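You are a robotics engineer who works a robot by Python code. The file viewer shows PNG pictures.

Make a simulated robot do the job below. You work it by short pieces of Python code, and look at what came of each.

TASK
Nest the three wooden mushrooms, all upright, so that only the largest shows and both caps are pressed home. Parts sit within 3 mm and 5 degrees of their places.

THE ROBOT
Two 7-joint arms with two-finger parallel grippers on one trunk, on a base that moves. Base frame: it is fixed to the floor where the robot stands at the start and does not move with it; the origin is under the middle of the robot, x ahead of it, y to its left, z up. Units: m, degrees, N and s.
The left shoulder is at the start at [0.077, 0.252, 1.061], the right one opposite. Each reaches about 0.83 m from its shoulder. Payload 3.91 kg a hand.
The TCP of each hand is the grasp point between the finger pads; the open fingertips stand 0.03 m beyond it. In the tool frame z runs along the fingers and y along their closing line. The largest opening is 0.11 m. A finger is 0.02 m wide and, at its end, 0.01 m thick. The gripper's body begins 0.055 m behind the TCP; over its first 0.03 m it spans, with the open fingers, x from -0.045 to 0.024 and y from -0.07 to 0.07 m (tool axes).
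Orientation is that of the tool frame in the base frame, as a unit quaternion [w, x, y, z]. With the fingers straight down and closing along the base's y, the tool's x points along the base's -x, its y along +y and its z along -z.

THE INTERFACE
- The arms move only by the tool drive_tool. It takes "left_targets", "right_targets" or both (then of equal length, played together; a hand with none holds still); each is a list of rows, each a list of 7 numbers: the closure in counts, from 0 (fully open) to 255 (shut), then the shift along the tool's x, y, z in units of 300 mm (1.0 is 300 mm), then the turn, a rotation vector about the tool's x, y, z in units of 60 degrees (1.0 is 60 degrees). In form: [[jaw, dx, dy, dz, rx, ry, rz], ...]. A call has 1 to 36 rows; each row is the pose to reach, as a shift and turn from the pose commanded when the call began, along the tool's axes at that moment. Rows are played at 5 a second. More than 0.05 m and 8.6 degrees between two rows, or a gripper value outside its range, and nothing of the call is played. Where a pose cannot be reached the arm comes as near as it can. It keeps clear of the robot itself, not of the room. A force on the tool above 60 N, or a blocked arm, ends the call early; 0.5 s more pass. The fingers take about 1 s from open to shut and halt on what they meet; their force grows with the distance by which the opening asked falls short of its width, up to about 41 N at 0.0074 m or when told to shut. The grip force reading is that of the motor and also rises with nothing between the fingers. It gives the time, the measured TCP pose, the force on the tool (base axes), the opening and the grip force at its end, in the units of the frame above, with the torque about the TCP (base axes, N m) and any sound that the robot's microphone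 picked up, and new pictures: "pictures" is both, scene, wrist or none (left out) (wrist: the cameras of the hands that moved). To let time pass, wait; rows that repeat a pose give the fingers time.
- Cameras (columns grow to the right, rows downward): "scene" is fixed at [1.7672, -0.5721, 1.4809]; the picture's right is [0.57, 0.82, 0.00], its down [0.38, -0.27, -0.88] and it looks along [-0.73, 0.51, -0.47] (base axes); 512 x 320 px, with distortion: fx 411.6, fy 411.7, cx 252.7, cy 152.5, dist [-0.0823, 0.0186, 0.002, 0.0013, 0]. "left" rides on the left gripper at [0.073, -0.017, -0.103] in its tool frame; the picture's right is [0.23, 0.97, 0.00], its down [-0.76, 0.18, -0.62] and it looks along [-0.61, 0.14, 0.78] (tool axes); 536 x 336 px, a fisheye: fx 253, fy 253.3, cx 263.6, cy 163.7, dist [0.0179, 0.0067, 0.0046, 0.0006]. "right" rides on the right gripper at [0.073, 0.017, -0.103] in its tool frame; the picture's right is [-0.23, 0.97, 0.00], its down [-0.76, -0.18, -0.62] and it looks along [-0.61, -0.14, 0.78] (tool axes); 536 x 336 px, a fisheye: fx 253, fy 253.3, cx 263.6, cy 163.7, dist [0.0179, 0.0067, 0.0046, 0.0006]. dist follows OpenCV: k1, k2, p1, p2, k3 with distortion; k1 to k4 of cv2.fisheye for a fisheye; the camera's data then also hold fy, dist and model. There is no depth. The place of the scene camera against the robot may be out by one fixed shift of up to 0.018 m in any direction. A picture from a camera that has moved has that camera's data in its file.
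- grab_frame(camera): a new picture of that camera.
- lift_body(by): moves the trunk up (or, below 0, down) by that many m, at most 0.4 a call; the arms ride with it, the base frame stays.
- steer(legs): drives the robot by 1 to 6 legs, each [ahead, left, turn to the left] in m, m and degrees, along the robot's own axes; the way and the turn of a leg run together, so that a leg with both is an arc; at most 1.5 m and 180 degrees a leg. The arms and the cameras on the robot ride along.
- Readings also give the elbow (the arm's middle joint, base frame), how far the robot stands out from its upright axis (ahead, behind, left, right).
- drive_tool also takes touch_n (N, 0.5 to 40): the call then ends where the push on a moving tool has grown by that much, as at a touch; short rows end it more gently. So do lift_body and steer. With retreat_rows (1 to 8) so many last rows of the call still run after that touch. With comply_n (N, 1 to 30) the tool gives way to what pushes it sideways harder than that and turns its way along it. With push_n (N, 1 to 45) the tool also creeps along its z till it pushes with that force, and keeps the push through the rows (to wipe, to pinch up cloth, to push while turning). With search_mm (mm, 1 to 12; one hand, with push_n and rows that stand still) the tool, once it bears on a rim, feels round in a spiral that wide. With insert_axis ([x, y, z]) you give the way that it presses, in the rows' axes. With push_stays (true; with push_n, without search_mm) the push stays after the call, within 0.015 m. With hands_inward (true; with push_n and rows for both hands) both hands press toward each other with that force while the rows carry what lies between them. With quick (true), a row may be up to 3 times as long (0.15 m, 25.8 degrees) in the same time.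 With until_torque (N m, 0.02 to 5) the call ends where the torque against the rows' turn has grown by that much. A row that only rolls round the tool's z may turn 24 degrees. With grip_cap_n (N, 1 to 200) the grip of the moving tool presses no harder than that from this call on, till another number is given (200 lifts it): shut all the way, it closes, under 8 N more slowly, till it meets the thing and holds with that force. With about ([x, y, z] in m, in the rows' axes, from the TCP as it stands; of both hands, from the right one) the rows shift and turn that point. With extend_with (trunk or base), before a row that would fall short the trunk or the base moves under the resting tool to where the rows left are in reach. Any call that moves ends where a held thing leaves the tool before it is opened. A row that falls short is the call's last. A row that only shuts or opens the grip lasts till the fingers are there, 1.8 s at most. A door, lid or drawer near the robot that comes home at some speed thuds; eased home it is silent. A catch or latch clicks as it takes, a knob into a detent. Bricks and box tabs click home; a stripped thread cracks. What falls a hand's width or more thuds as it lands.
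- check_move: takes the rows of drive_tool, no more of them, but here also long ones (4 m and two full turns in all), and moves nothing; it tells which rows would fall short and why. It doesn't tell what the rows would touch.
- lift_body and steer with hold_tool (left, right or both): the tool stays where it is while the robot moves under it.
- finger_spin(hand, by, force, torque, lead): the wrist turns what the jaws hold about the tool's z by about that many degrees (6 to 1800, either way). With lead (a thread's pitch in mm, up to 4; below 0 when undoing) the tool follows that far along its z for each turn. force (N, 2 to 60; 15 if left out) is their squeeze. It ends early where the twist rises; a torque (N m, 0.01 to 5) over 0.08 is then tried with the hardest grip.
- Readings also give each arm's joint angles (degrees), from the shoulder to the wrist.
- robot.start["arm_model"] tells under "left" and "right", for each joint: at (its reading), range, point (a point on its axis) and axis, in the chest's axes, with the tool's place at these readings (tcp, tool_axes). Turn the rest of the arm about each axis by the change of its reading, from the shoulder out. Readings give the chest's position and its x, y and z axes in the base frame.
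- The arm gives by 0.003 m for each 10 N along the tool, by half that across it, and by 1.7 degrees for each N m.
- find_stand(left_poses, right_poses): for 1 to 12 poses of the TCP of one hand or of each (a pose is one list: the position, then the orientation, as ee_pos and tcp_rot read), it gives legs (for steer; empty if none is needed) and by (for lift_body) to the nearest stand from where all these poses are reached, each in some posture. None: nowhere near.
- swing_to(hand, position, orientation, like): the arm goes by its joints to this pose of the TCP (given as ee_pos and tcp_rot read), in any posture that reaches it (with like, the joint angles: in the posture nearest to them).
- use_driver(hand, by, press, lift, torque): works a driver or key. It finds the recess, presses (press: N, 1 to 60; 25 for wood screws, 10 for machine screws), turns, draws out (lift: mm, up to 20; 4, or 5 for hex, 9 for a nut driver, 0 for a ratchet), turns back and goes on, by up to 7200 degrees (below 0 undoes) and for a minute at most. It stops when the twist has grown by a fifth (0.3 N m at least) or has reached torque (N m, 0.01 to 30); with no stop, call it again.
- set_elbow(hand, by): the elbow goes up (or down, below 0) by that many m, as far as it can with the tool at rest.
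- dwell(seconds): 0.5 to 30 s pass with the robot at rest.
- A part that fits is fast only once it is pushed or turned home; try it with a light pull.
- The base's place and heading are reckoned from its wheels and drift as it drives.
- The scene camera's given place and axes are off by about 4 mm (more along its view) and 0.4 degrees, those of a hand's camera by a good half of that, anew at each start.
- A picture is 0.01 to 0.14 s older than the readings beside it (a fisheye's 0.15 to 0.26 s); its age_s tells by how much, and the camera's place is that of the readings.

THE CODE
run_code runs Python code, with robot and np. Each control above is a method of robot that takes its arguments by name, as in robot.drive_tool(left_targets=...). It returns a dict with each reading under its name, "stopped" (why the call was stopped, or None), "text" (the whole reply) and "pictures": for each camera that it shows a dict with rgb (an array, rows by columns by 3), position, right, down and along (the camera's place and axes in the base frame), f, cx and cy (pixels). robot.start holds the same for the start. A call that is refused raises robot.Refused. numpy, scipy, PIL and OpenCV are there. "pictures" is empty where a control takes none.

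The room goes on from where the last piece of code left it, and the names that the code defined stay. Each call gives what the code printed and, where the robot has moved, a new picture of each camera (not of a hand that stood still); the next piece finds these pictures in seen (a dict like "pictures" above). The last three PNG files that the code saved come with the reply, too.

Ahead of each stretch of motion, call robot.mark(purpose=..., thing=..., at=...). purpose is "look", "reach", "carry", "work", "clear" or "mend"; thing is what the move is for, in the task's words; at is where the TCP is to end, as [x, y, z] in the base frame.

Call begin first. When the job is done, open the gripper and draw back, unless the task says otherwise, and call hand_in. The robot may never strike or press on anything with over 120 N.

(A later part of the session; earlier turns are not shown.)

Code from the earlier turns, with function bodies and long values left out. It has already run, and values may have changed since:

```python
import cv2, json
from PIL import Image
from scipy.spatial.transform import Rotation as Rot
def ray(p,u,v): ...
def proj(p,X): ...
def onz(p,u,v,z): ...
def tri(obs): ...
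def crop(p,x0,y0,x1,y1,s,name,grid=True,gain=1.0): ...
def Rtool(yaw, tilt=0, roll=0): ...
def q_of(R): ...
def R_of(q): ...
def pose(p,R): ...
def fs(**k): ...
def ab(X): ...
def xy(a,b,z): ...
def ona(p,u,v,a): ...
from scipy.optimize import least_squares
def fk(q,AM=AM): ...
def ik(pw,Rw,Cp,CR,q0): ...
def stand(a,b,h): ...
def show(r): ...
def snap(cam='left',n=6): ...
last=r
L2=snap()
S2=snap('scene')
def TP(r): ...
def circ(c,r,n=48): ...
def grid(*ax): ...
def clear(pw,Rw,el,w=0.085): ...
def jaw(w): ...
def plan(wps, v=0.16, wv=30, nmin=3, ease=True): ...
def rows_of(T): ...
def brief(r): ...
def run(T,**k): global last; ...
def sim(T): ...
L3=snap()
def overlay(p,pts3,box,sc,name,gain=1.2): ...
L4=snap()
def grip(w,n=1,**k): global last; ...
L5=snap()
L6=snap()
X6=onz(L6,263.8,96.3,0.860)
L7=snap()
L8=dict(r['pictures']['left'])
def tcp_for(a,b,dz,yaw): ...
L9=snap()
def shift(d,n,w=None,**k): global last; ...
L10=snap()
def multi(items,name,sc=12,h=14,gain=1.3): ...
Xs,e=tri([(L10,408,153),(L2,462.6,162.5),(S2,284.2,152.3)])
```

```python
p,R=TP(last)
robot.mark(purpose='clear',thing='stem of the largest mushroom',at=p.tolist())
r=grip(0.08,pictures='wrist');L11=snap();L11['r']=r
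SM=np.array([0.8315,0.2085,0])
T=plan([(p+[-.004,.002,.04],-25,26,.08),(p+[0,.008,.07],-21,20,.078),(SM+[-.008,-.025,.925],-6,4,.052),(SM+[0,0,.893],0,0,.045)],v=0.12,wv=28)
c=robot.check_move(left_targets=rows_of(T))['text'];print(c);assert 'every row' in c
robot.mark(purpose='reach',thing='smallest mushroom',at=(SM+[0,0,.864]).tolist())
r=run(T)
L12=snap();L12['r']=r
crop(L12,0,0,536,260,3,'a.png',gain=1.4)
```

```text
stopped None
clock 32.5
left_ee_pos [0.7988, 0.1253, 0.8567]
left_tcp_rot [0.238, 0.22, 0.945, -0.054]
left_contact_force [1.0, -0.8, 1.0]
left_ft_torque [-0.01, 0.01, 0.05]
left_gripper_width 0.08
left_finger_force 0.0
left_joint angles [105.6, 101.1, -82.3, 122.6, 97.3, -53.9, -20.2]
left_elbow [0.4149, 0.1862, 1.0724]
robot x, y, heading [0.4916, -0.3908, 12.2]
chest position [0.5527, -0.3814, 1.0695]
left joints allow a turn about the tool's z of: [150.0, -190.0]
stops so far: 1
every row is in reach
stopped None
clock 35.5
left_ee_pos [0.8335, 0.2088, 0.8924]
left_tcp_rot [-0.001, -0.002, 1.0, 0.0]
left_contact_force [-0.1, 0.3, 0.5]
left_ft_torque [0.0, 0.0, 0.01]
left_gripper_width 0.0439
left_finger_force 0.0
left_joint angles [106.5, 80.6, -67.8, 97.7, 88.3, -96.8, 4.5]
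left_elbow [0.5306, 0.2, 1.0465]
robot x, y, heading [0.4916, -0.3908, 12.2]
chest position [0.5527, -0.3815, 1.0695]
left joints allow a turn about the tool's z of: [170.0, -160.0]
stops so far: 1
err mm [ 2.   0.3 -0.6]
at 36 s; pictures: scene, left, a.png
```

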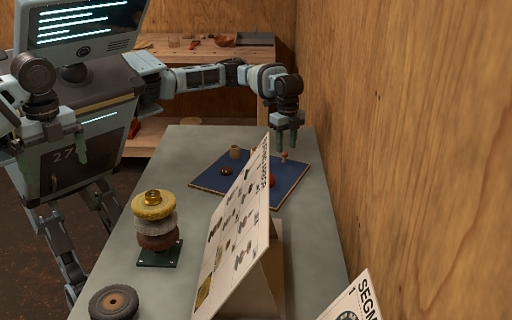

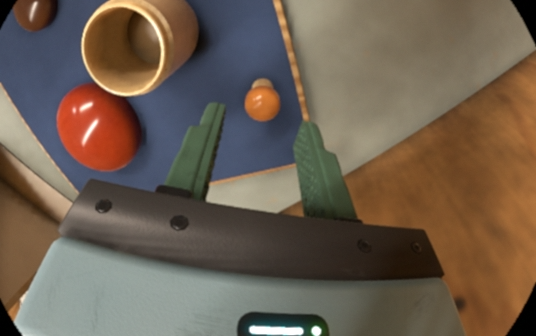

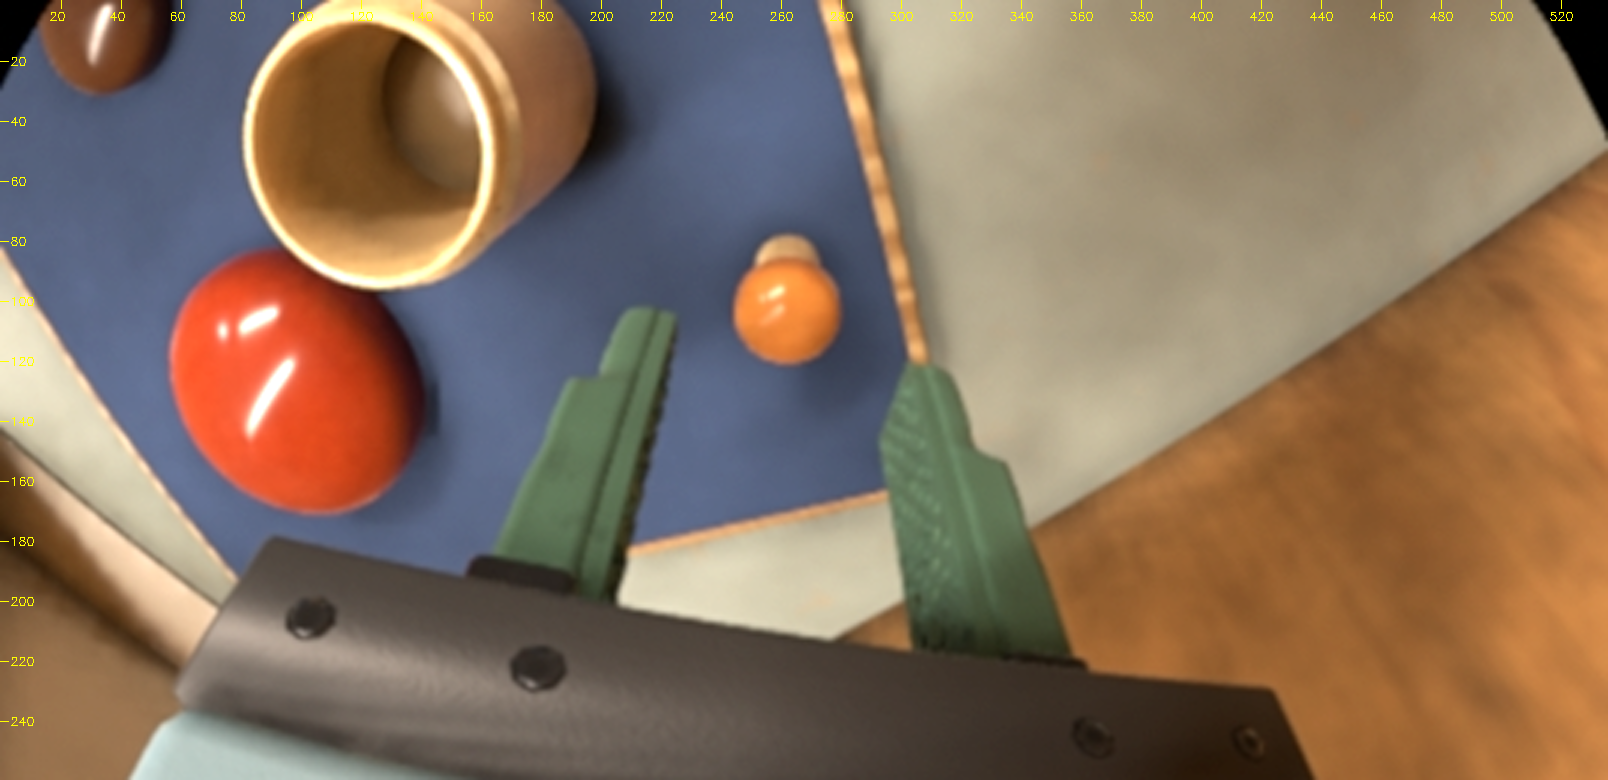

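```python
from scipy.ndimage import map_coordinates, gaussian_filter1d
def cap_pts(x,y,z0,R,hb,hd):
    P=[circ([x,y,z0],R,72)]
    for a in np.linspace(0,np.pi/2,12): P.append(circ([x,y,z0+hb+hd*np.sin(a)],R*np.cos(a),72))
    return np.vstack(P)
def edges(p,pts,rng=4,mask=None,sign=0,n=60,thr=4):
    uv=proj(p,pts);out=[]
    im=p.get('rgbf',p['rgb'].astype(float))
    for a in np.linspace(0,2*np.pi,n,endpoint=False):
        nn=np.array([np.cos(a),np.sin(a)]);d=uv@nn;w=np.exp((d-d.max())/.05);s0=(uv*w[:,None]).sum(0)/w.sum()
        if not(3<s0[0]<im.shape[1]-4 and 3<s0[1]<im.shape[0]-4) or (mask and not mask(*s0)): continue
        t=np.arange(-rng-2,rng+2.01,.1);tt=np.array([-nn[1],nn[0]])
        pr=np.mean([[map_coordinates(im[...,c],[s0[1]+t*nn[1]+k*tt[1],s0[0]+t*nn[0]+k*tt[0]],order=1,mode='nearest') for c in range(3)] for k in(-.7,0,.7)],0)
        g=gaussian_filter1d(pr,6,axis=1,order=1)*10
        m=np.linalg.norm(g,axis=0) if sign==0 else sign*g.sum(0)/1.73
        i=20+np.argmax(m[20:-20])
        if m[i]>thr and 20<i<len(t)-21: out.append([*(s0+t[i]*nn),*nn])
    return np.array(out).reshape(-1,4)
def resid(p,pts,E):
    uv=proj(p,pts);return (uv@E[:,2:].T).max(0)-(E[:,:2]*E[:,2:]).sum(1)
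def fit(model,x0,views,free=None,its=(5,2.5,1.5),prior=None):
    # views: (pic,key,mask,sign); model(x)-> dict key->pts
    x=np.array(x0,float);free=list(range(len(x))) if free is None else free
    for rng in its:
        M=model(x);Es=[edges(p,M[k],rng,m,sg) for p,k,m,sg in views]
        def f(y):
            xx=x.copy();xx[free]=y/1000;M=model(xx)
            return np.concatenate([resid(v[0],M[v[1]],E) for v,E in zip(views,Es)]+[(xx-np.array(x0))[free]*100])
        r=least_squares(f,x[free]*1000,loss='soft_l1',f_scale=.3,diff_step=None,x_scale=1.0);x[free]=r.x/1000
    M=model(x);print((x*1000).round(2),[(len(E),round(float(np.sqrt(np.mean(resid(v[0],M[v[1]],E)**2))),2)) for v,E in zip(views,Es)])
    return x,Es
def viewfit(model,x,views,Es,name,S=420):
    ims=[];M=model(x)
    for v,E in zip(views,Es):
        p=v[0];uv=proj(p,M[v[1]]);c=(uv.max(0)+uv.min(0))/2;h=(uv.max(0)-uv.min(0)).max()/2+8;sc=S/2/h
        A=np.array([[sc,0,-(c[0]-h)*sc],[0,sc,-(c[1]-h)*sc]])
        im=cv2.warpAffine(np.clip(p['rgb']*1.2,0,255).astype(np.uint8),A,(S,S),flags=cv2.INTER_CUBIC)
        hull=cv2.convexHull((uv@A[:,:2].T+A[:,2]).astype(np.float32))
        cv2.polylines(im,[hull.round().astype(np.int32)],True,(0,255,255),1)
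        for e in E: cv2.circle(im,tuple(int(k) for k in (A[:,:2]@e[:2]+A[:,2]).round()),2,(255,255,0),-1)
        ims.append(im)
    while len(ims)%4 and len(ims)>4: ims.append(ims[0]*0)
    Image.fromarray(np.vstack([np.hstack(ims[i:i+4]) for i in range(0,len(ims),4)])).save(name)
capm=lambda x:{'c':cap_pts(*x)}
Vs=[(L11,'c',None,0),(L12,'c',None,0)]
xs,Es=fit(capm,[.8315,.2085,.834,.0115,.007,.009],Vs);viewfit(capm,xs,Vs,Es,'a.png')
Vb=[(L11,'c',None,0),(L2,'c',None,0),(L12,'c',None,0)]
xb,Eb=fit(capm,[.782,.010,.811,.0225,.007,.012],Vb);viewfit(capm,xb,Vb,Eb,'b.png')
Vr=[(L12,'c',lambda u,v:not(u>92 and v<101),0),(L2,'c',lambda u,v:(v<134 or u>395),0)]
xr,Er=fit(capm,[.892,.068,.811,.036,.008,.022],Vr,its=(8,5,2.5,1.5));viewfit(capm,xr,Vr,Er,'c.png')
```

```text
[830.76 207.91 833.91  10.31  11.15   2.65] [(53, 0.58), (39, 0.73)]
[780.47   7.38 812.83  22.33   9.32   8.22] [(42, 0.67), (23, 1.06), (29, 0.57)]
[892.31  65.83 814.53  43.12   9.49  21.95] [(52, 0.36), (32, 0.66)]
at 36 s; pictures: a.png, b.png, c.png
```

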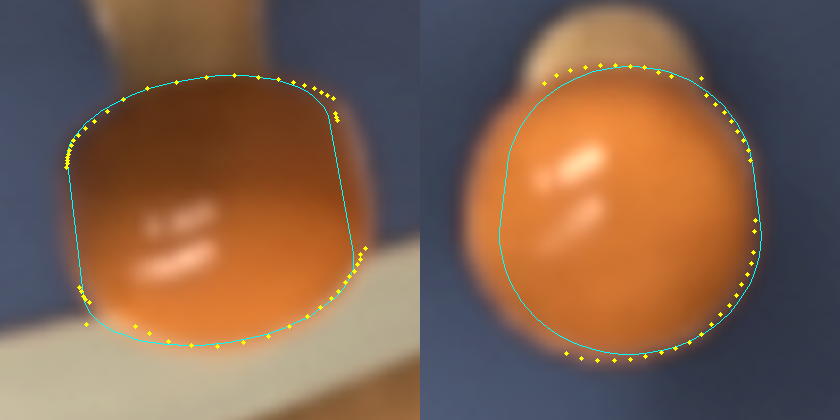

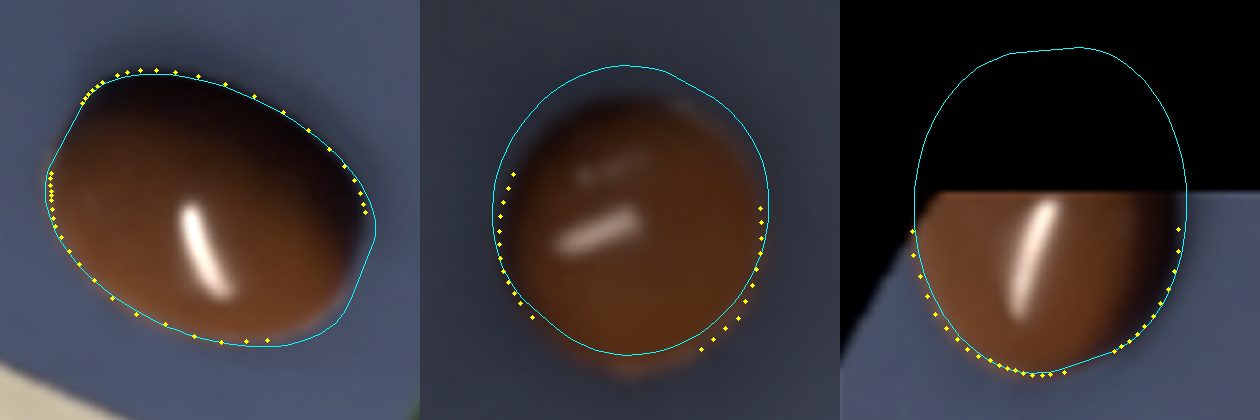

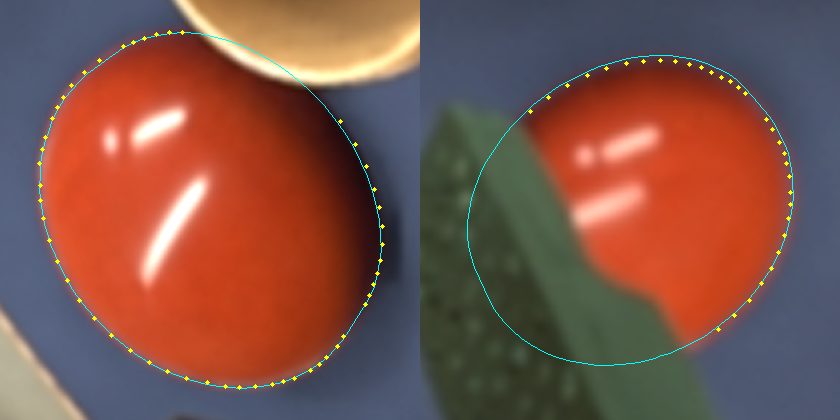

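```python
def cap_pts(x,y,z0,R,hb,hd,k=0.93):
    P=[circ([x,y,z0+hb*t],R*(1-(1-k)*(1-t)**2),72) for t in(0,.33,.66)]
    for a in np.linspace(0,np.pi/2,10): P.append(circ([x,y,z0+hb+hd*np.sin(a)],R*np.cos(a),72))
    return np.vstack(P)
ringm=lambda x:{'c':circ(x[:3],x[3],120)}
OBS=[] # (pic,obj,E)
def add(p,obj,model,x0,mask=None,sign=0,its=(6,4,2.5,1.5),free=None):
    V=[(p,'c',mask,sign)];x,E=fit(model,x0,V,its=its,free=free);OBS.append((p,obj,E[0]));viewfit(model,x,V,E,'/tmp/t.png',S=380);return np.array(Image.open('/tmp/t.png'))
def sheet(ims,name):
    ims=list(ims)
    while len(ims)%4 and len(ims)>4: ims.append(ims[0]*0)
    Image.fromarray(np.vstack([np.hstack(ims[i:i+4]) for i in range(0,len(ims),4)])).save(name)
s0=[.8315,.2075,.834,.0115,.006,.009];b0=[.781,.008,.812,.0225,.008,.011];r0=[.892,.066,.813,.043,.010,.022]
I=[add(L11,'small',capm,s0),add(L12,'small',capm,s0),add(L11,'brown',capm,b0),add(L2,'brown',capm,[.783,.010,.811,.0225,.008,.011]),
 add(L12,'red',capm,r0,Vr[0][2]),add(L2,'red',capm,r0,Vr[1][2]),add(L2,'small',capm,s0,its=(3,2,1.5))]
p,R=TP(L10['r']);LG=p+R@(TP(L8['r'])[1].T@(X6-TP(L8['r'])[0]));print(LG)
I+=[add(L12,'Lin',ringm,[LG[0],LG[1],.872,.0245],None,1,its=(5,3,2)),add(L11,'Lin',ringm,[LG[0],LG[1],.873,.0245],None,1,its=(4,3,2)),
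 add(L6,'Lin6',ringm,[*X6,.0245],None,1,its=(4,3,2)),add(L7,'Lin6',ringm,[*X6,.0245],None,1,its=(4,3,2))]
M0=onz(L11,72,20,.853);print(M0)
I+=[add(L11,'Min',ringm,[*M0,.0135],None,1,its=(8,5,3,2)),add(L2,'Min',ringm,[*onz(L2,482.5,69,.853),.0135],None,1,its=(3,2,1.5))]
sheet(I,'a.png')
multi([(L3,213,4),(L6,227,9),(L7,207,73),(L3,175,57),(L4,116,4),(L6,190,55),(L11,30,110),(L11,450,152)],'b.png',sc=14,gain=1.7)
```

```text
[831.16 208.8  834.17  12.02   5.71   8.77] [(60, 0.27)]
[831.61 206.63 834.17  12.     4.51  13.54] [(58, 0.3)]
[779.26   7.51 811.52  21.92   6.15  15.17] [(60, 0.31)]
[783.59   9.35 810.68  21.35  10.56  14.04] [(60, 0.25)]
[890.59  67.21 811.7   43.29  12.33  24.65] [(51, 0.29)]
[891.64  64.95 812.18  42.19  10.48  28.51] [(32, 0.1)]
[832.06 208.45 835.52  10.89   6.88   7.43] [(57, 0.37)]
[0.80294001 0.12431139 0.8736251 ]
[800.97 122.65 872.16  23.88] [(60, 0.15)]
[802.02 123.98 870.97  25.36] [(50, 0.95)]
[1086.65   43.43  860.32   24.17] [(60, 0.3)]
[1086.37   42.78  860.3    24.61] [(58, 0.42)]
[0.70525379 0.08707315 0.853     ]
[706.45  86.74 853.78  13.45] [(40, 0.13)]
[710.    90.04 852.87  12.23] [(60, 0.2)]
at 36 s; pictures: t.png, a.png, b.png
```

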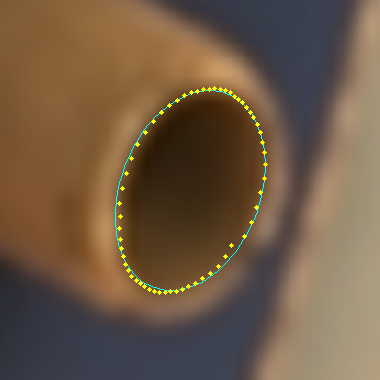

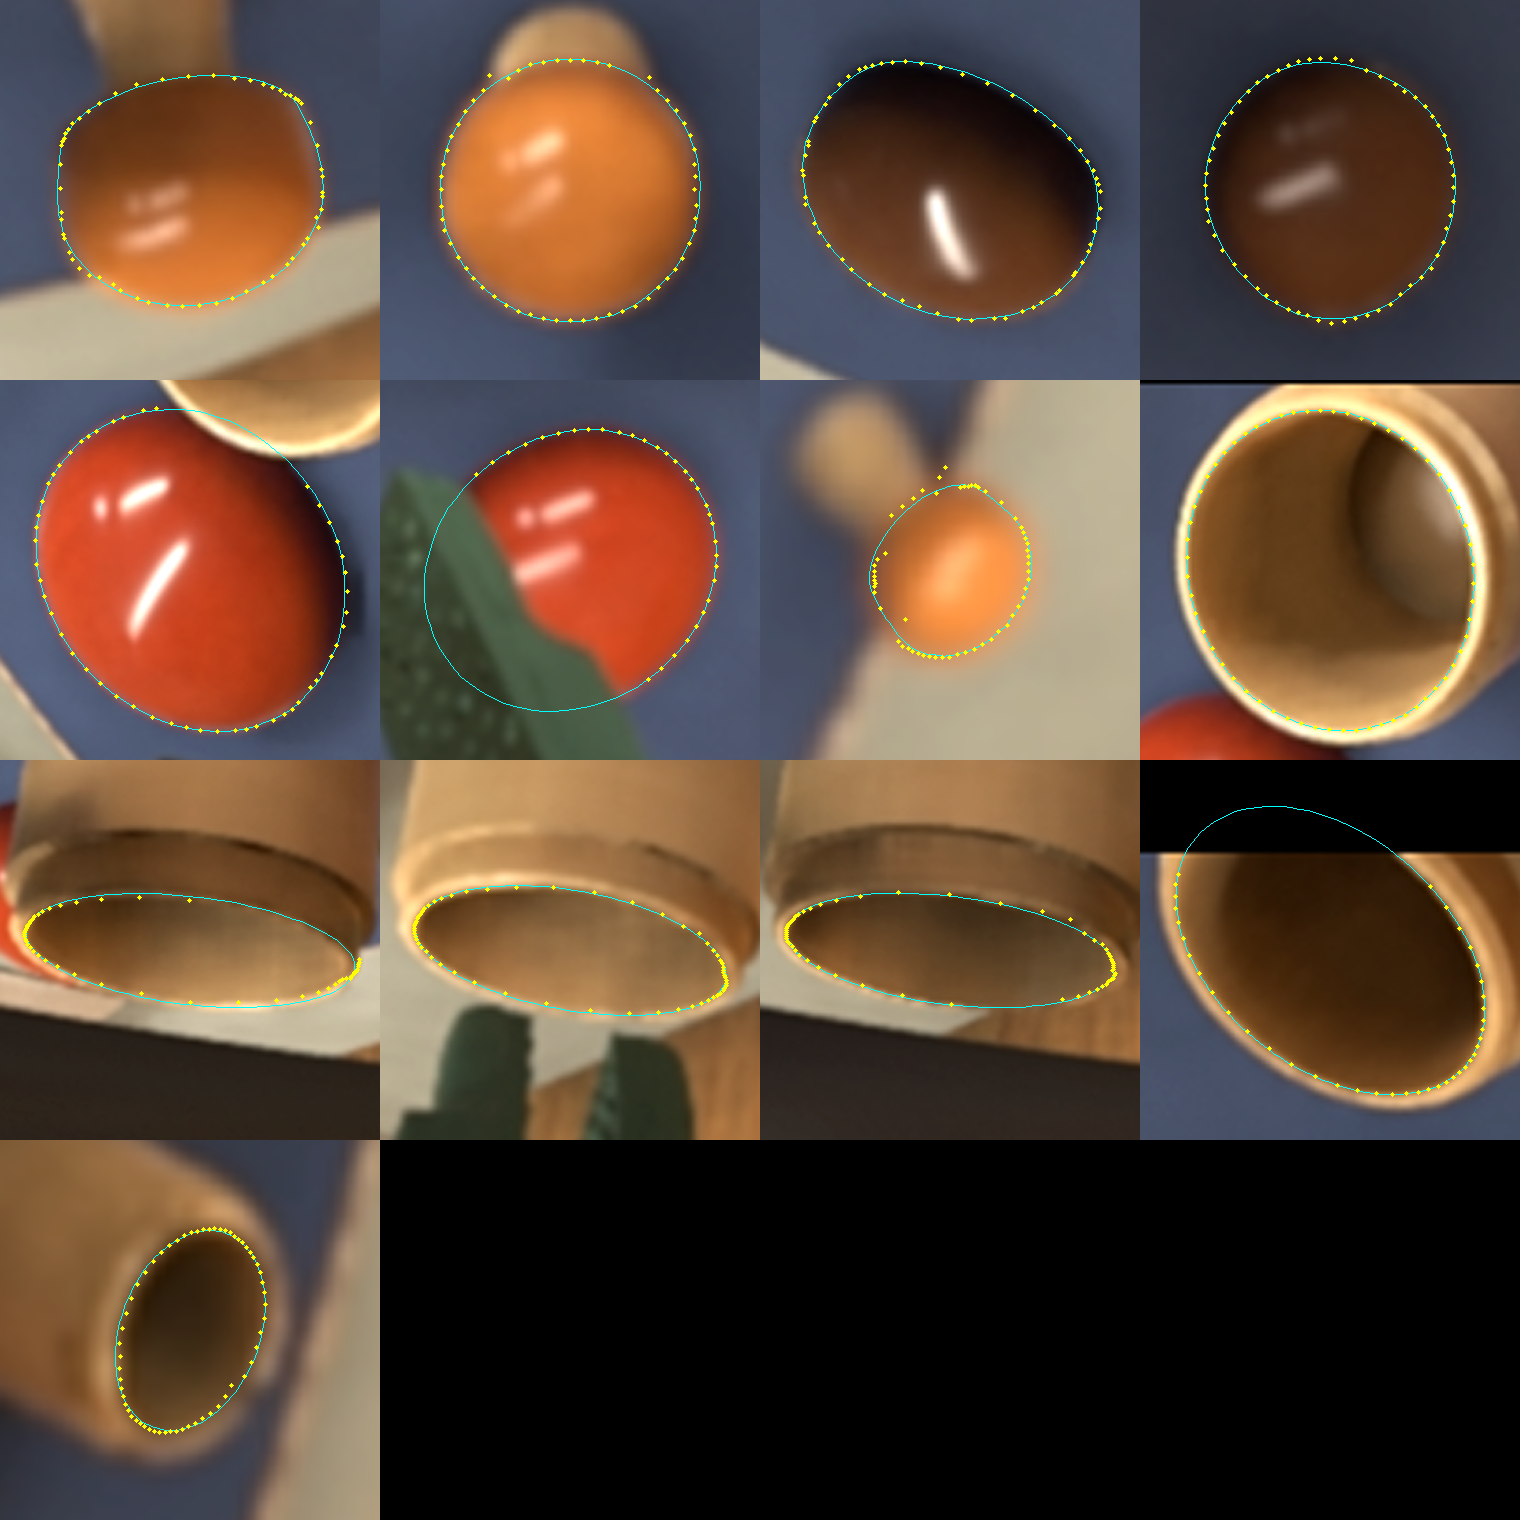

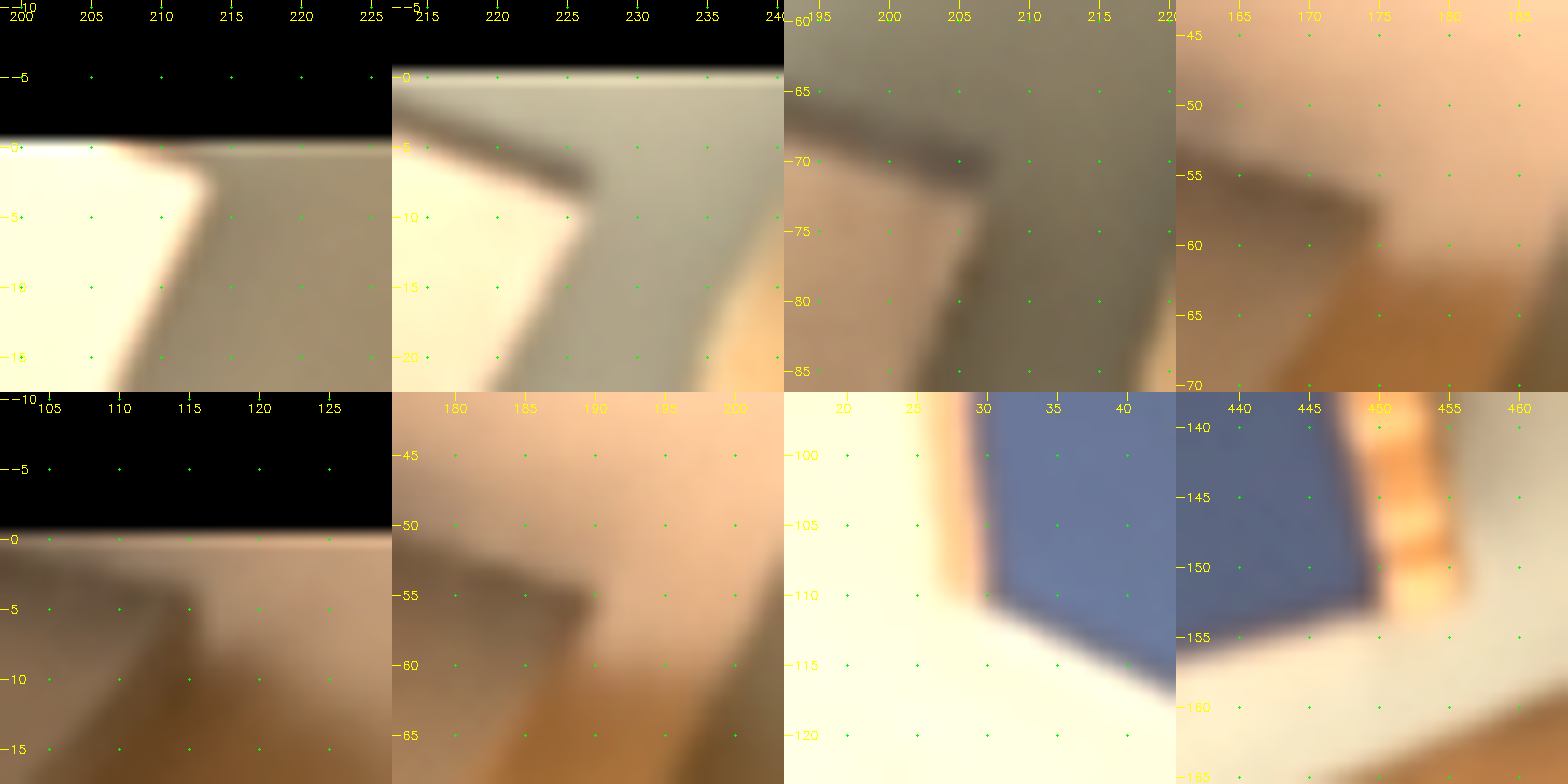

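```python
multi([(L12,224,104),(L12,220,128),(L12,303,121),(L12,293,145),(L2,169,96),(L2,168,122),(L2,351,132),(L2,340,155)],'b.png',sc=14,gain=1.3)
```

```text
at 36 s; pictures: b.png
```

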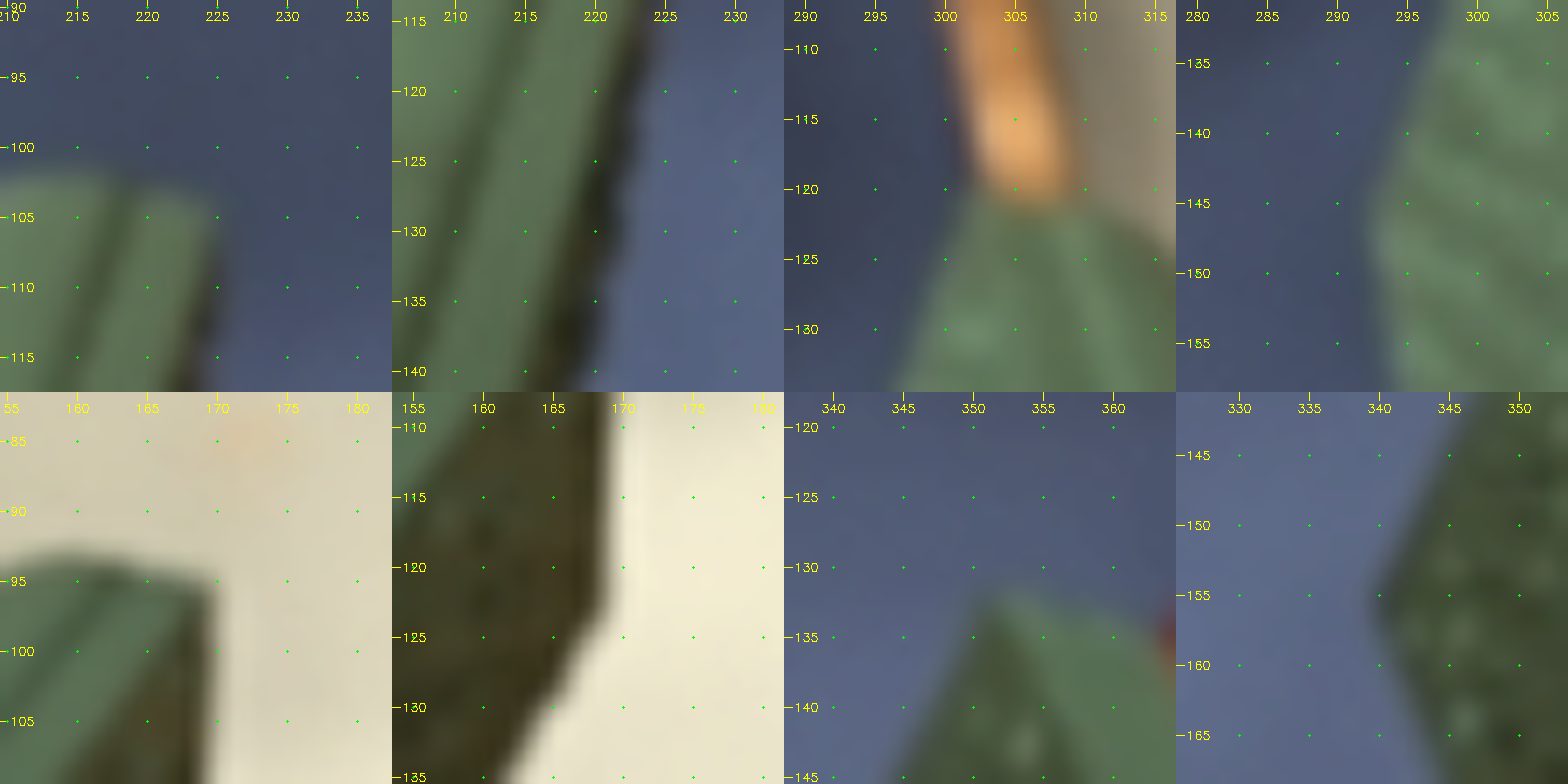

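```python
PTS=[(L3,'sb',213.6,2.0),(L6,'sb',226.8,9.0),(L7,'sb',207,73),(L3,'gus',175.3,56.8),(L4,'gus',115.5,3.7),(L6,'gus',190.4,54.6),
 (L2,'c1',321.2,10.3),(L11,'c1',30.2,110.7),(L2,'c3',313.3,196.2),(L7,'c3',189,23),(L2,'c2',448.3,184),(L11,'c2',450.7,153)]
FING=[(L2,1,-1,169.9,94.9),(L2,-1,-1,168.9,123.6),(L2,1,1,350.8,130.9),(L2,-1,1,339.1,155.6),(L12,1,-1,225.2,103.4),(L12,1,1,302,119.7),(L12,-1,1,291.8,146)]
OBS=[(p,o,(E[E[:,0]<285] if (p is L11 and o=='Lin') else E)) for p,o,E in OBS]
PAR=dict(small=np.array(s0),brown=np.array(b0),red=np.array(r0),Lin=np.array([.802,.123,.872,.0243]),Lin6=np.array([*X6,.0243]),Min=np.array([.707,.087,.8535,.0133]),
 sb=np.array([1.0618,.0119,.804]),gus=np.array([1.126,-.05,.803]),c1=np.array([.771,-.118,.812]),c2=np.array([.889,.27,.812]),c3=np.array([1.022,.022,.812]))
def corr(p,c,d=np.zeros(6)):
    t,R=TP(p['r']);q=dict(p)
    Rc=R@Rot.from_rotvec(c[3:6]+d[3:]).as_matrix()@R.T
    q['position']=p['position']+R@c[:3]+d[:3]
    for k in('right','down','along'): q[k]=Rc@p[k]
    return q
CAM=np.zeros(6)
def BA(extra=None):
    global CAM
    pics=[]
    for p in [o[0] for o in OBS]+[o[0] for o in PTS]:
        if not any(p is q for q in pics): pics.append(p)
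    keys=list(PAR);x0=np.concatenate([CAM,[.0097,0,0],np.zeros(6*len(pics))]+[PAR[k] for k in keys])
    def un(x):
        i=9+6*len(pics);D={}
        for k in keys: D[k]=x[i:i+len(PAR[k])];i+=len(PAR[k])
        return x[:6],x[6:9],x[9:9+6*len(pics)].reshape(-1,6),D
    def f(y):
        c,fg,d,D=un(x0+y/1000);C={id(p):corr(p,c,dd) for p,dd in zip(pics,d)};out=[c[:3]/.0018,c[3:]/.004,[(fg[0]-.01)/.0005,fg[1]/.0003,fg[2]/.0005]]
        for p,dd in zip(pics,d): out+=[dd[:3]/(.003 if p is L2 else .0004),dd[3:]/(.004 if p is L2 else .0013)]
        M={k:(cap_pts(*D[k]) if len(D[k])==6 else circ(D[k][:3],D[k][3],120)) for k in keys if len(D[k])>3}
        for p,o,E in OBS:
            e=resid(C[id(p)],M[o],E);out.append(np.sign(e)*np.sqrt(2*.16*(np.sqrt(1+e*e/.16)-1))/1.0)
        for p,o,u,v in PTS: out.append((proj(C[id(p)],D[o])[0]-[u,v])/.45)
        for p,sx,sy,u,v in FING:
            t,R=TP(p['r']);out.append((proj(corr(p,c),t+R@[sx*fg[0],sy*(p['r']['left_gripper_width']/2+fg[1]),.03+fg[2]])[0]-[u,v])/.5)
        zm=np.mean([D[k][2] for k in('c1','c2','c3')])
        out.append([(D[k][2]-zm)/.0004 for k in('c1','c2','c3','brown','red')]+[(D['Lin'][3]-D['Lin6'][3])/.0002])
        if extra: out.append(extra(D))
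        out.append(y[9+6*len(pics):]/10)
        return np.concatenate(out)
    r=least_squares(f,np.zeros(len(x0)),diff_step=None,max_nfev=15)
    c,fg,d,D=un(x0+r.x/1000);sd=un(np.sqrt(np.diag(np.linalg.inv(r.jac.T@r.jac))));CAM=c;PAR.update(D)
    print('cost',r.cost,'cam',(c*1000).round(2),sd[0].round(2),(fg*1000).round(2));print((d*1000).round(1))
    for k in keys: print(k,(D[k]*1000).round(1),sd[3][k].round(1))
BA()
```

```text
cost 123.72743558930952 cam [0.44 1.55 1.67 1.31 1.32 4.19] [0.43 0.39 0.61 2.01 2.43 2.  ] [ 9.67  0.34 -0.01]
[[ 0.3 -0.4  0.1 -0.2 -0.9  0.2]
 [-0.1  0.4 -0.1 -0.6  0.1 -0.3]
 [-3.2 -3.3  2.8 -0.2  1.1  1.6]
 [-0.5 -0.1 -0.3  0.6  0.7  0.3]
 [ 0.2  0.2 -0.  -0.4 -0.  -0.1]
 [ 0.1  0.2 -0.2 -0.9  0.5 -0.2]
 [ 0.  -0.3  0.4  0.5 -0.5 -0.2]]
small [830.1 208.1 834.1  11.8   6.1   7.9] [0.6 0.4 0.8 0.1 0.9 1. ]
brown [779.7   8.7 810.   21.9   7.8  13. ] [0.7 0.8 0.8 0.2 1.1 1.5]
red [891.5  66.5 809.5  44.5   7.9  27.7] [0.9 0.6 0.9 0.3 1.2 1.8]
Lin [799.9 124.5 870.6  23.8] [0.6 0.4 0.6 0.1]
Lin6 [1083.8   44.9  859.7   23.8] [1.3 0.5 0.6 0.2]
Min [707.2  89.2 853.4  13.1] [0.6 0.7 0.8 0.1]
sb [1060.6   14.1  803.7] [3.1 2.  3.1]
gus [1127.5  -49.5  798.5] [1.4 1.3 1.2]
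c1 [ 769.1 -118.7  809.9] [0.9 1.2 0.9]
c2 [887.7 267.9 809.9] [1.2 0.9 0.9]
c3 [1023.7   22.3  809.8] [0.8 0.7 0.9]
at 36 s; pictures: none, as the robot has not moved
```

```python
tg=np.array([PAR['small'][0],PAR['small'][1],.8668])
robot.mark(purpose='reach',thing='smallest mushroom',at=tg.tolist())
r=run(plan([(tg+[0,0,.012],0,0,.045),(tg,0,0,.045)],v=0.06),pictures='wrist')
L13=snap();L13['r']=r
def addc(p,obj,mask=None,sign=0,its=(4,2.5,1.5),x0=None,keep=True):
    x0=PAR[obj] if x0 is None else x0
    model=capm if len(x0)==6 else ringm
    V=[(corr(p,CAM),'c',mask,sign)];x,E=fit(model,x0,V,its=its,free=[0,1,3])
    if keep: OBS.append((p,obj,E[0]))
    viewfit(model,x,V,E,'/tmp/t.bmp',S=380);t,R=TP(p['r']);print('  in tool',(R.T@(x[:3]-t)*1000).round(1));return np.array(Image.open('/tmp/t.bmp'))
sheet([addc(L13,'small')],'a.png')
```

```text
stopped None
clock 37.2
left_ee_pos [0.8292, 0.2078, 0.8671]
left_tcp_rot [-0.001, -0.002, 1.0, 0.0]
left_contact_force [-0.5, 0.0, -0.3]
left_ft_torque [0.01, -0.03, -0.01]
left_gripper_width 0.0439
left_finger_force 0.1
left_joint angles [103.4, 81.6, -69.0, 98.9, 87.6, -92.6, 4.8]
left_elbow [0.5222, 0.2028, 1.0469]
robot x, y, heading [0.4916, -0.3908, 12.2]
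chest position [0.5527, -0.3814, 1.0695]
left joints allow a turn about the tool's z of: [170.0, -160.0]
stops so far: 1
err mm [-0.9 -0.3  0.3]
[828.68 206.9  834.13  11.83   6.11   7.94] [(58, 0.35)]
  in tool [ 0.5 -0.9 33. ]
at 37 s; pictures: scene, left, a.png
```

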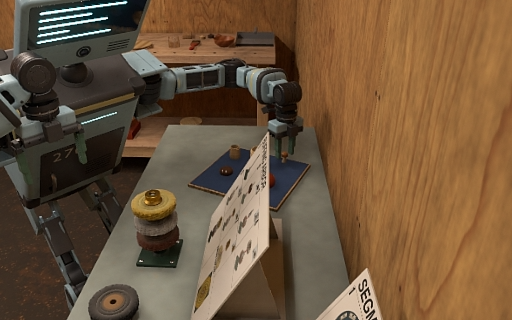

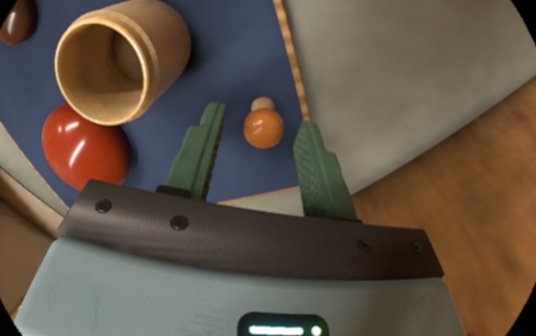

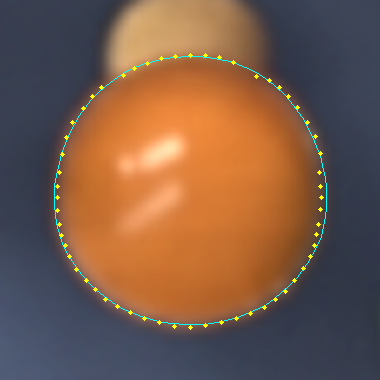

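```python
r=grip(0,grip_cap_n=12,pictures='wrist');L14=snap();L14['r']=r
I=[addc(L14,'small',keep=False)]
assert 0.018<r['left_gripper_width']<0.026
p,R=TP(last);MD=np.array([PAR['Min'][0],PAR['Min'][1],0])
T=plan([(p+[-.001,0,.025],0,0,0),(p+[-.022,-.008,.056],0,0,0),(np.array([.755,.16,.934]),0,0,0),(MD+[.005,.009,.93],0,0,0),(MD+[0,0,.9185],0,0,0)],v=0.11)
c=robot.check_move(left_targets=rows_of(T))['text'];print(c);assert 'every row' in c
robot.mark(purpose='carry',thing='smallest mushroom',at=(MD+[0,0,.885]).tolist())
r=run(T,pictures='wrist');L15=snap();L15['r']=r
crop(L15,200,40,330,170,8,'a.png',gain=1.2)
```

```text
stopped None
clock 39.1
left_ee_pos [0.8293, 0.2078, 0.867]
left_tcp_rot [-0.001, 0.003, 1.0, 0.0]
left_contact_force [-1.3, 0.4, 0.1]
left_ft_torque [0.01, -0.02, 0.01]
left_gripper_width 0.0218
left_finger_force 7.3
left_joint angles [103.3, 81.6, -69.0, 98.9, 87.6, -92.6, 4.3]
left_elbow [0.5222, 0.2028, 1.0469]
robot x, y, heading [0.4916, -0.3908, 12.2]
chest position [0.5527, -0.3814, 1.0695]
left joints allow a turn about the tool's z of: [170.0, -160.0]
stops so far: 1
[829.4  205.88 834.13  11.64   6.11   7.94] [(55, 0.54)]
  in tool [-0.2 -1.9 32.9]
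every row is in reach
stopped None
clock 42.4
left_ee_pos [0.7084, 0.0879, 0.9175]
left_tcp_rot [-0.001, -0.002, 1.0, 0.0]
left_contact_force [0.5, -0.2, -0.1]
left_ft_torque [0.01, -0.01, 0.0]
left_gripper_width 0.0218
left_finger_force 7.6
left_joint angles [109.1, 100.3, -66.9, 136.0, 98.8, -95.3, 24.8]
left_elbow [0.419, 0.1853, 1.0778]
robot x, y, heading [0.4916, -0.3908, 12.2]
chest position [0.5526, -0.3817, 1.0681]
left joints allow a turn about the tool's z of: [190.0, -140.0]
stops so far: 1
err mm [ 1.2 -1.3 -1. ]
at 42 s; pictures: scene, left, a.png
```

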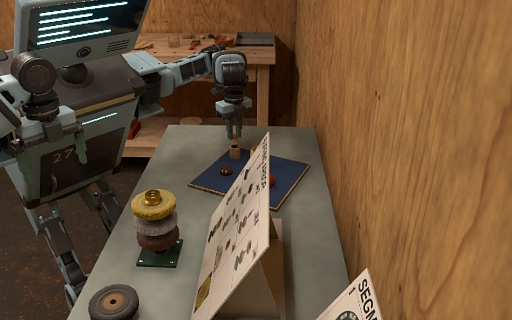

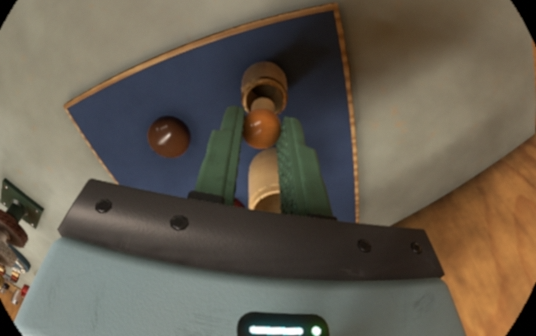

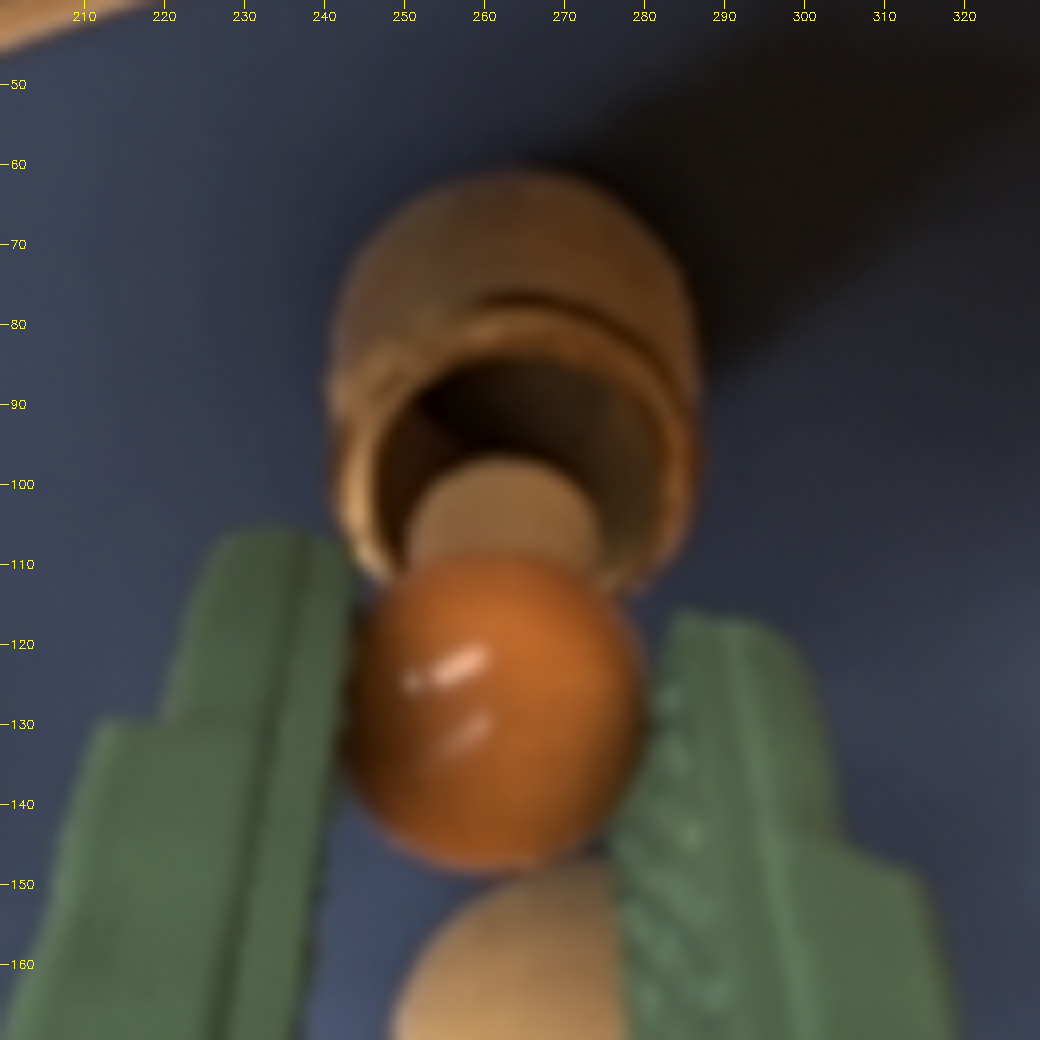

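```python
print(CAM)
for L in(L12,L13,L14,L15):
    t,R=TP(L['r']);print((R.T@(L['position']-t)*1000).round(1),(R.T@L['along']).round(4),(R.T@L['right']).round(4),proj(corr(L,CAM),t+R@[0,0,.027]),proj(L,t+R@[0,0,.027]))
x0=PAR['small'].copy();x0[:3]=TP(last)[0]-[0,0,.033]
sheet(I+[addc(L15,'small',x0=x0,keep=False),addc(L15,'Min',lambda u,v:v<109,1),addc(L15,'brown',its=(6,4,2.5,1.5))],'a.png')
multi([(L15,70,107),(L15,332,12),(L2,502,35),(L13,301,187)],'b.png',sc=14,gain=1.5)
```

```text
[0.00043848 0.00154671 0.00167021 0.00131176 0.00132467 0.00418654]
[  72.2  -17.6 -103.2] [-0.6054  0.142   0.7832] [ 2.270e-01  9.739e-01 -9.000e-04] [[262.70692069 126.98426054]] [[264.69336873 125.05062841]]
[  73.2  -18.8 -101.4] [-0.6065  0.1417  0.7823] [ 2.266e-01  9.740e-01 -6.000e-04] [[264.44267342 130.05968627]] [[266.41956092 128.09016215]]
[  72.8  -18.6 -101.3] [-0.6062  0.142   0.7825] [2.290e-01 9.733e-01 8.000e-04] [[264.28059317 129.62525062]] [[266.27143977 127.66281759]]
[  73.5  -18.9 -104.3] [-0.6048  0.1443  0.7831] [ 0.2291  0.9734 -0.0023] [[263.7749743  128.35473668]] [[265.71281825 126.43398783]]
[709.46  86.49 884.5   11.96   6.11   7.94] [(55, 0.54)]
  in tool [-1.1 -1.4 33. ]
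[707.17  88.24 853.41  13.42] [(41, 0.49)]
  in tool [ 1.1  0.3 64.1]
[779.41   8.19 810.02  21.81   7.82  13.01] [(60, 0.24)]
  in tool [-70.9 -80.  107.3]
at 42 s; pictures: a.png, b.png
```

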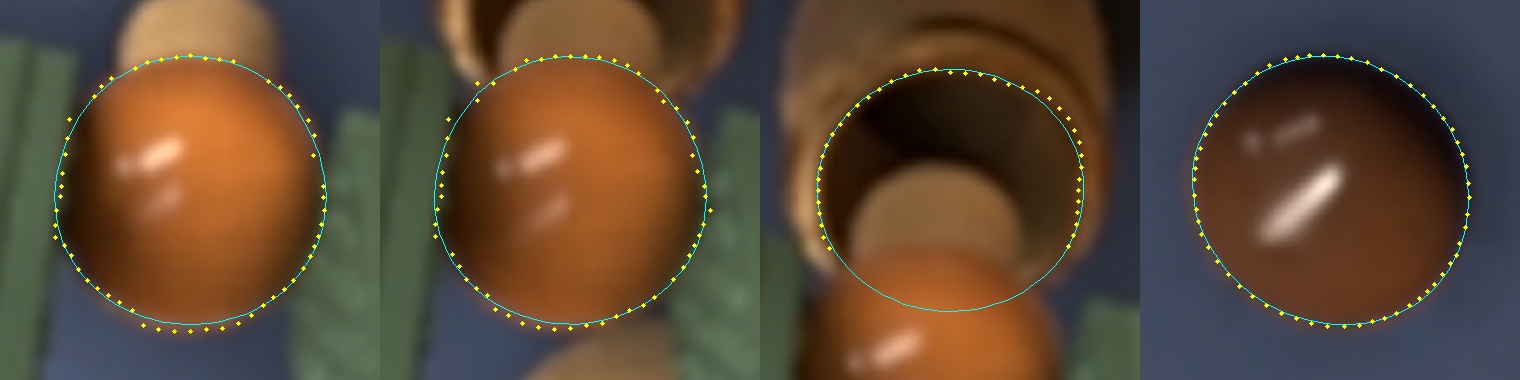

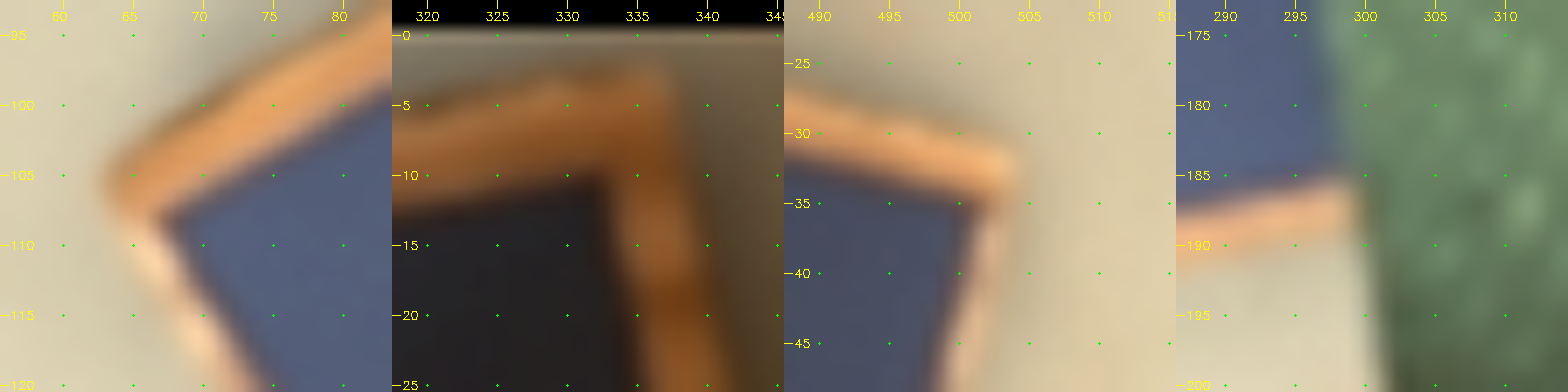

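```python
LS=dict(L2=L2,L3=L3,L4=L4,L5=L5,L6=L6,L7=L7,L8=L8,L9=L9,L10=L10,L11=L11,L12=L12,L13=L13,L14=L14,L15=L15)
def camR(L):
    U,_,Vt=np.linalg.svd(np.stack([L['right'],L['down'],L['along']],1));return U@Vt
offs=np.array([TP(L['r'])[1].T@(L['position']-TP(L['r'])[0]) for L in LS.values()]);print((offs*1000).round(1),offs.mean(0),offs.std(0))
MR=Rot.from_matrix([TP(L['r'])[1].T@camR(L) for L in LS.values()]).mean().as_matrix();MT=np.array([.0728,-.017,-.1028])
def TC(L):
    R=camR(L)@MR.T;return L['position']-R@MT,R
for k,L in LS.items():
    r=L['r'];pf=np.array(r['chest axes']).T@fk(r['left_joint angles'])[0]+r['chest position']
    print(k,(TP(r)[0]*1000).round(1),(TC(L)[0]*1000).round(1),(pf*1000).round(1))
```

```text
[[  73.9  -15.3 -102.2]
 [  72.9  -17.9 -103.7]
 [  72.6  -17.2 -101.6]
 [  72.4  -17.3 -101.6]
 [  72.1  -16.6 -103. ]
 [  74.7  -17.1 -102.3]
 [  72.6  -17.6 -101.3]
 [  74.5  -16.9 -100.9]
 [  74.5  -16.9 -100.9]
 [  74.5  -17.2 -100.9]
 [  72.2  -17.6 -103.2]
 [  73.2  -18.8 -101.4]
 [  72.8  -18.6 -101.3]
 [  73.5  -18.9 -104.3]] [ 0.07330836 -0.01742257 -0.10203598] [0.00091954 0.00092577 0.0010655 ]
L2 [ 853.5 -152.3 1005.7] [ 852.  -150.8 1005.1] [ 854.1 -151.9 1004.2]
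L3 [1083.2   51.5  884. ] [1082.2   51.   884.3] [1083.5   51.1  884. ]
L4 [1190.5   10.7  845.9] [1191.3    9.8  845.3] [1190.4    8.7  846. ]
L5 [1190.5   10.6  845.9] [1191.4    9.6  845.5] [1190.4    8.7  846. ]
L6 [1056.3   56.3  902.1] [1056.8   56.4  902.8] [1056.6   55.7  903.8]
L7 [1082.9   43.4  844.8] [1081.7   44.1  843.6] [1082.8   44.6  843.9]
L8 [1082.2   44.3  843.1] [1082.9   43.5  842.1] [1082.5   43.8  844.9]
L9 [798.6 125.5 856.8] [798.  125.7 854.3] [798.8 125.4 855.2]
L10 [798.8 125.3 856.7] [798.2 125.5 854.3] [799.6 125.5 855.3]
L11 [798.8 125.3 856.7] [798.2 125.5 854.3] [799.6 125.6 855.3]
L12 [833.5 208.8 892.4] [834.  208.3 892.7] [834.5 208.9 892.3]
L13 [829.2 207.8 867.1] [828.8 206.1 865.7] [830.  207.7 866.4]
L14 [829.3 207.8 867. ] [829.2 206.3 865.4] [829.8 207.6 865.7]
L15 [708.4  87.9 917.5] [707.5  86.4 918.9] [708.1  87.9 918.3]
at 42 s; pictures: none, as the robot has not moved
```

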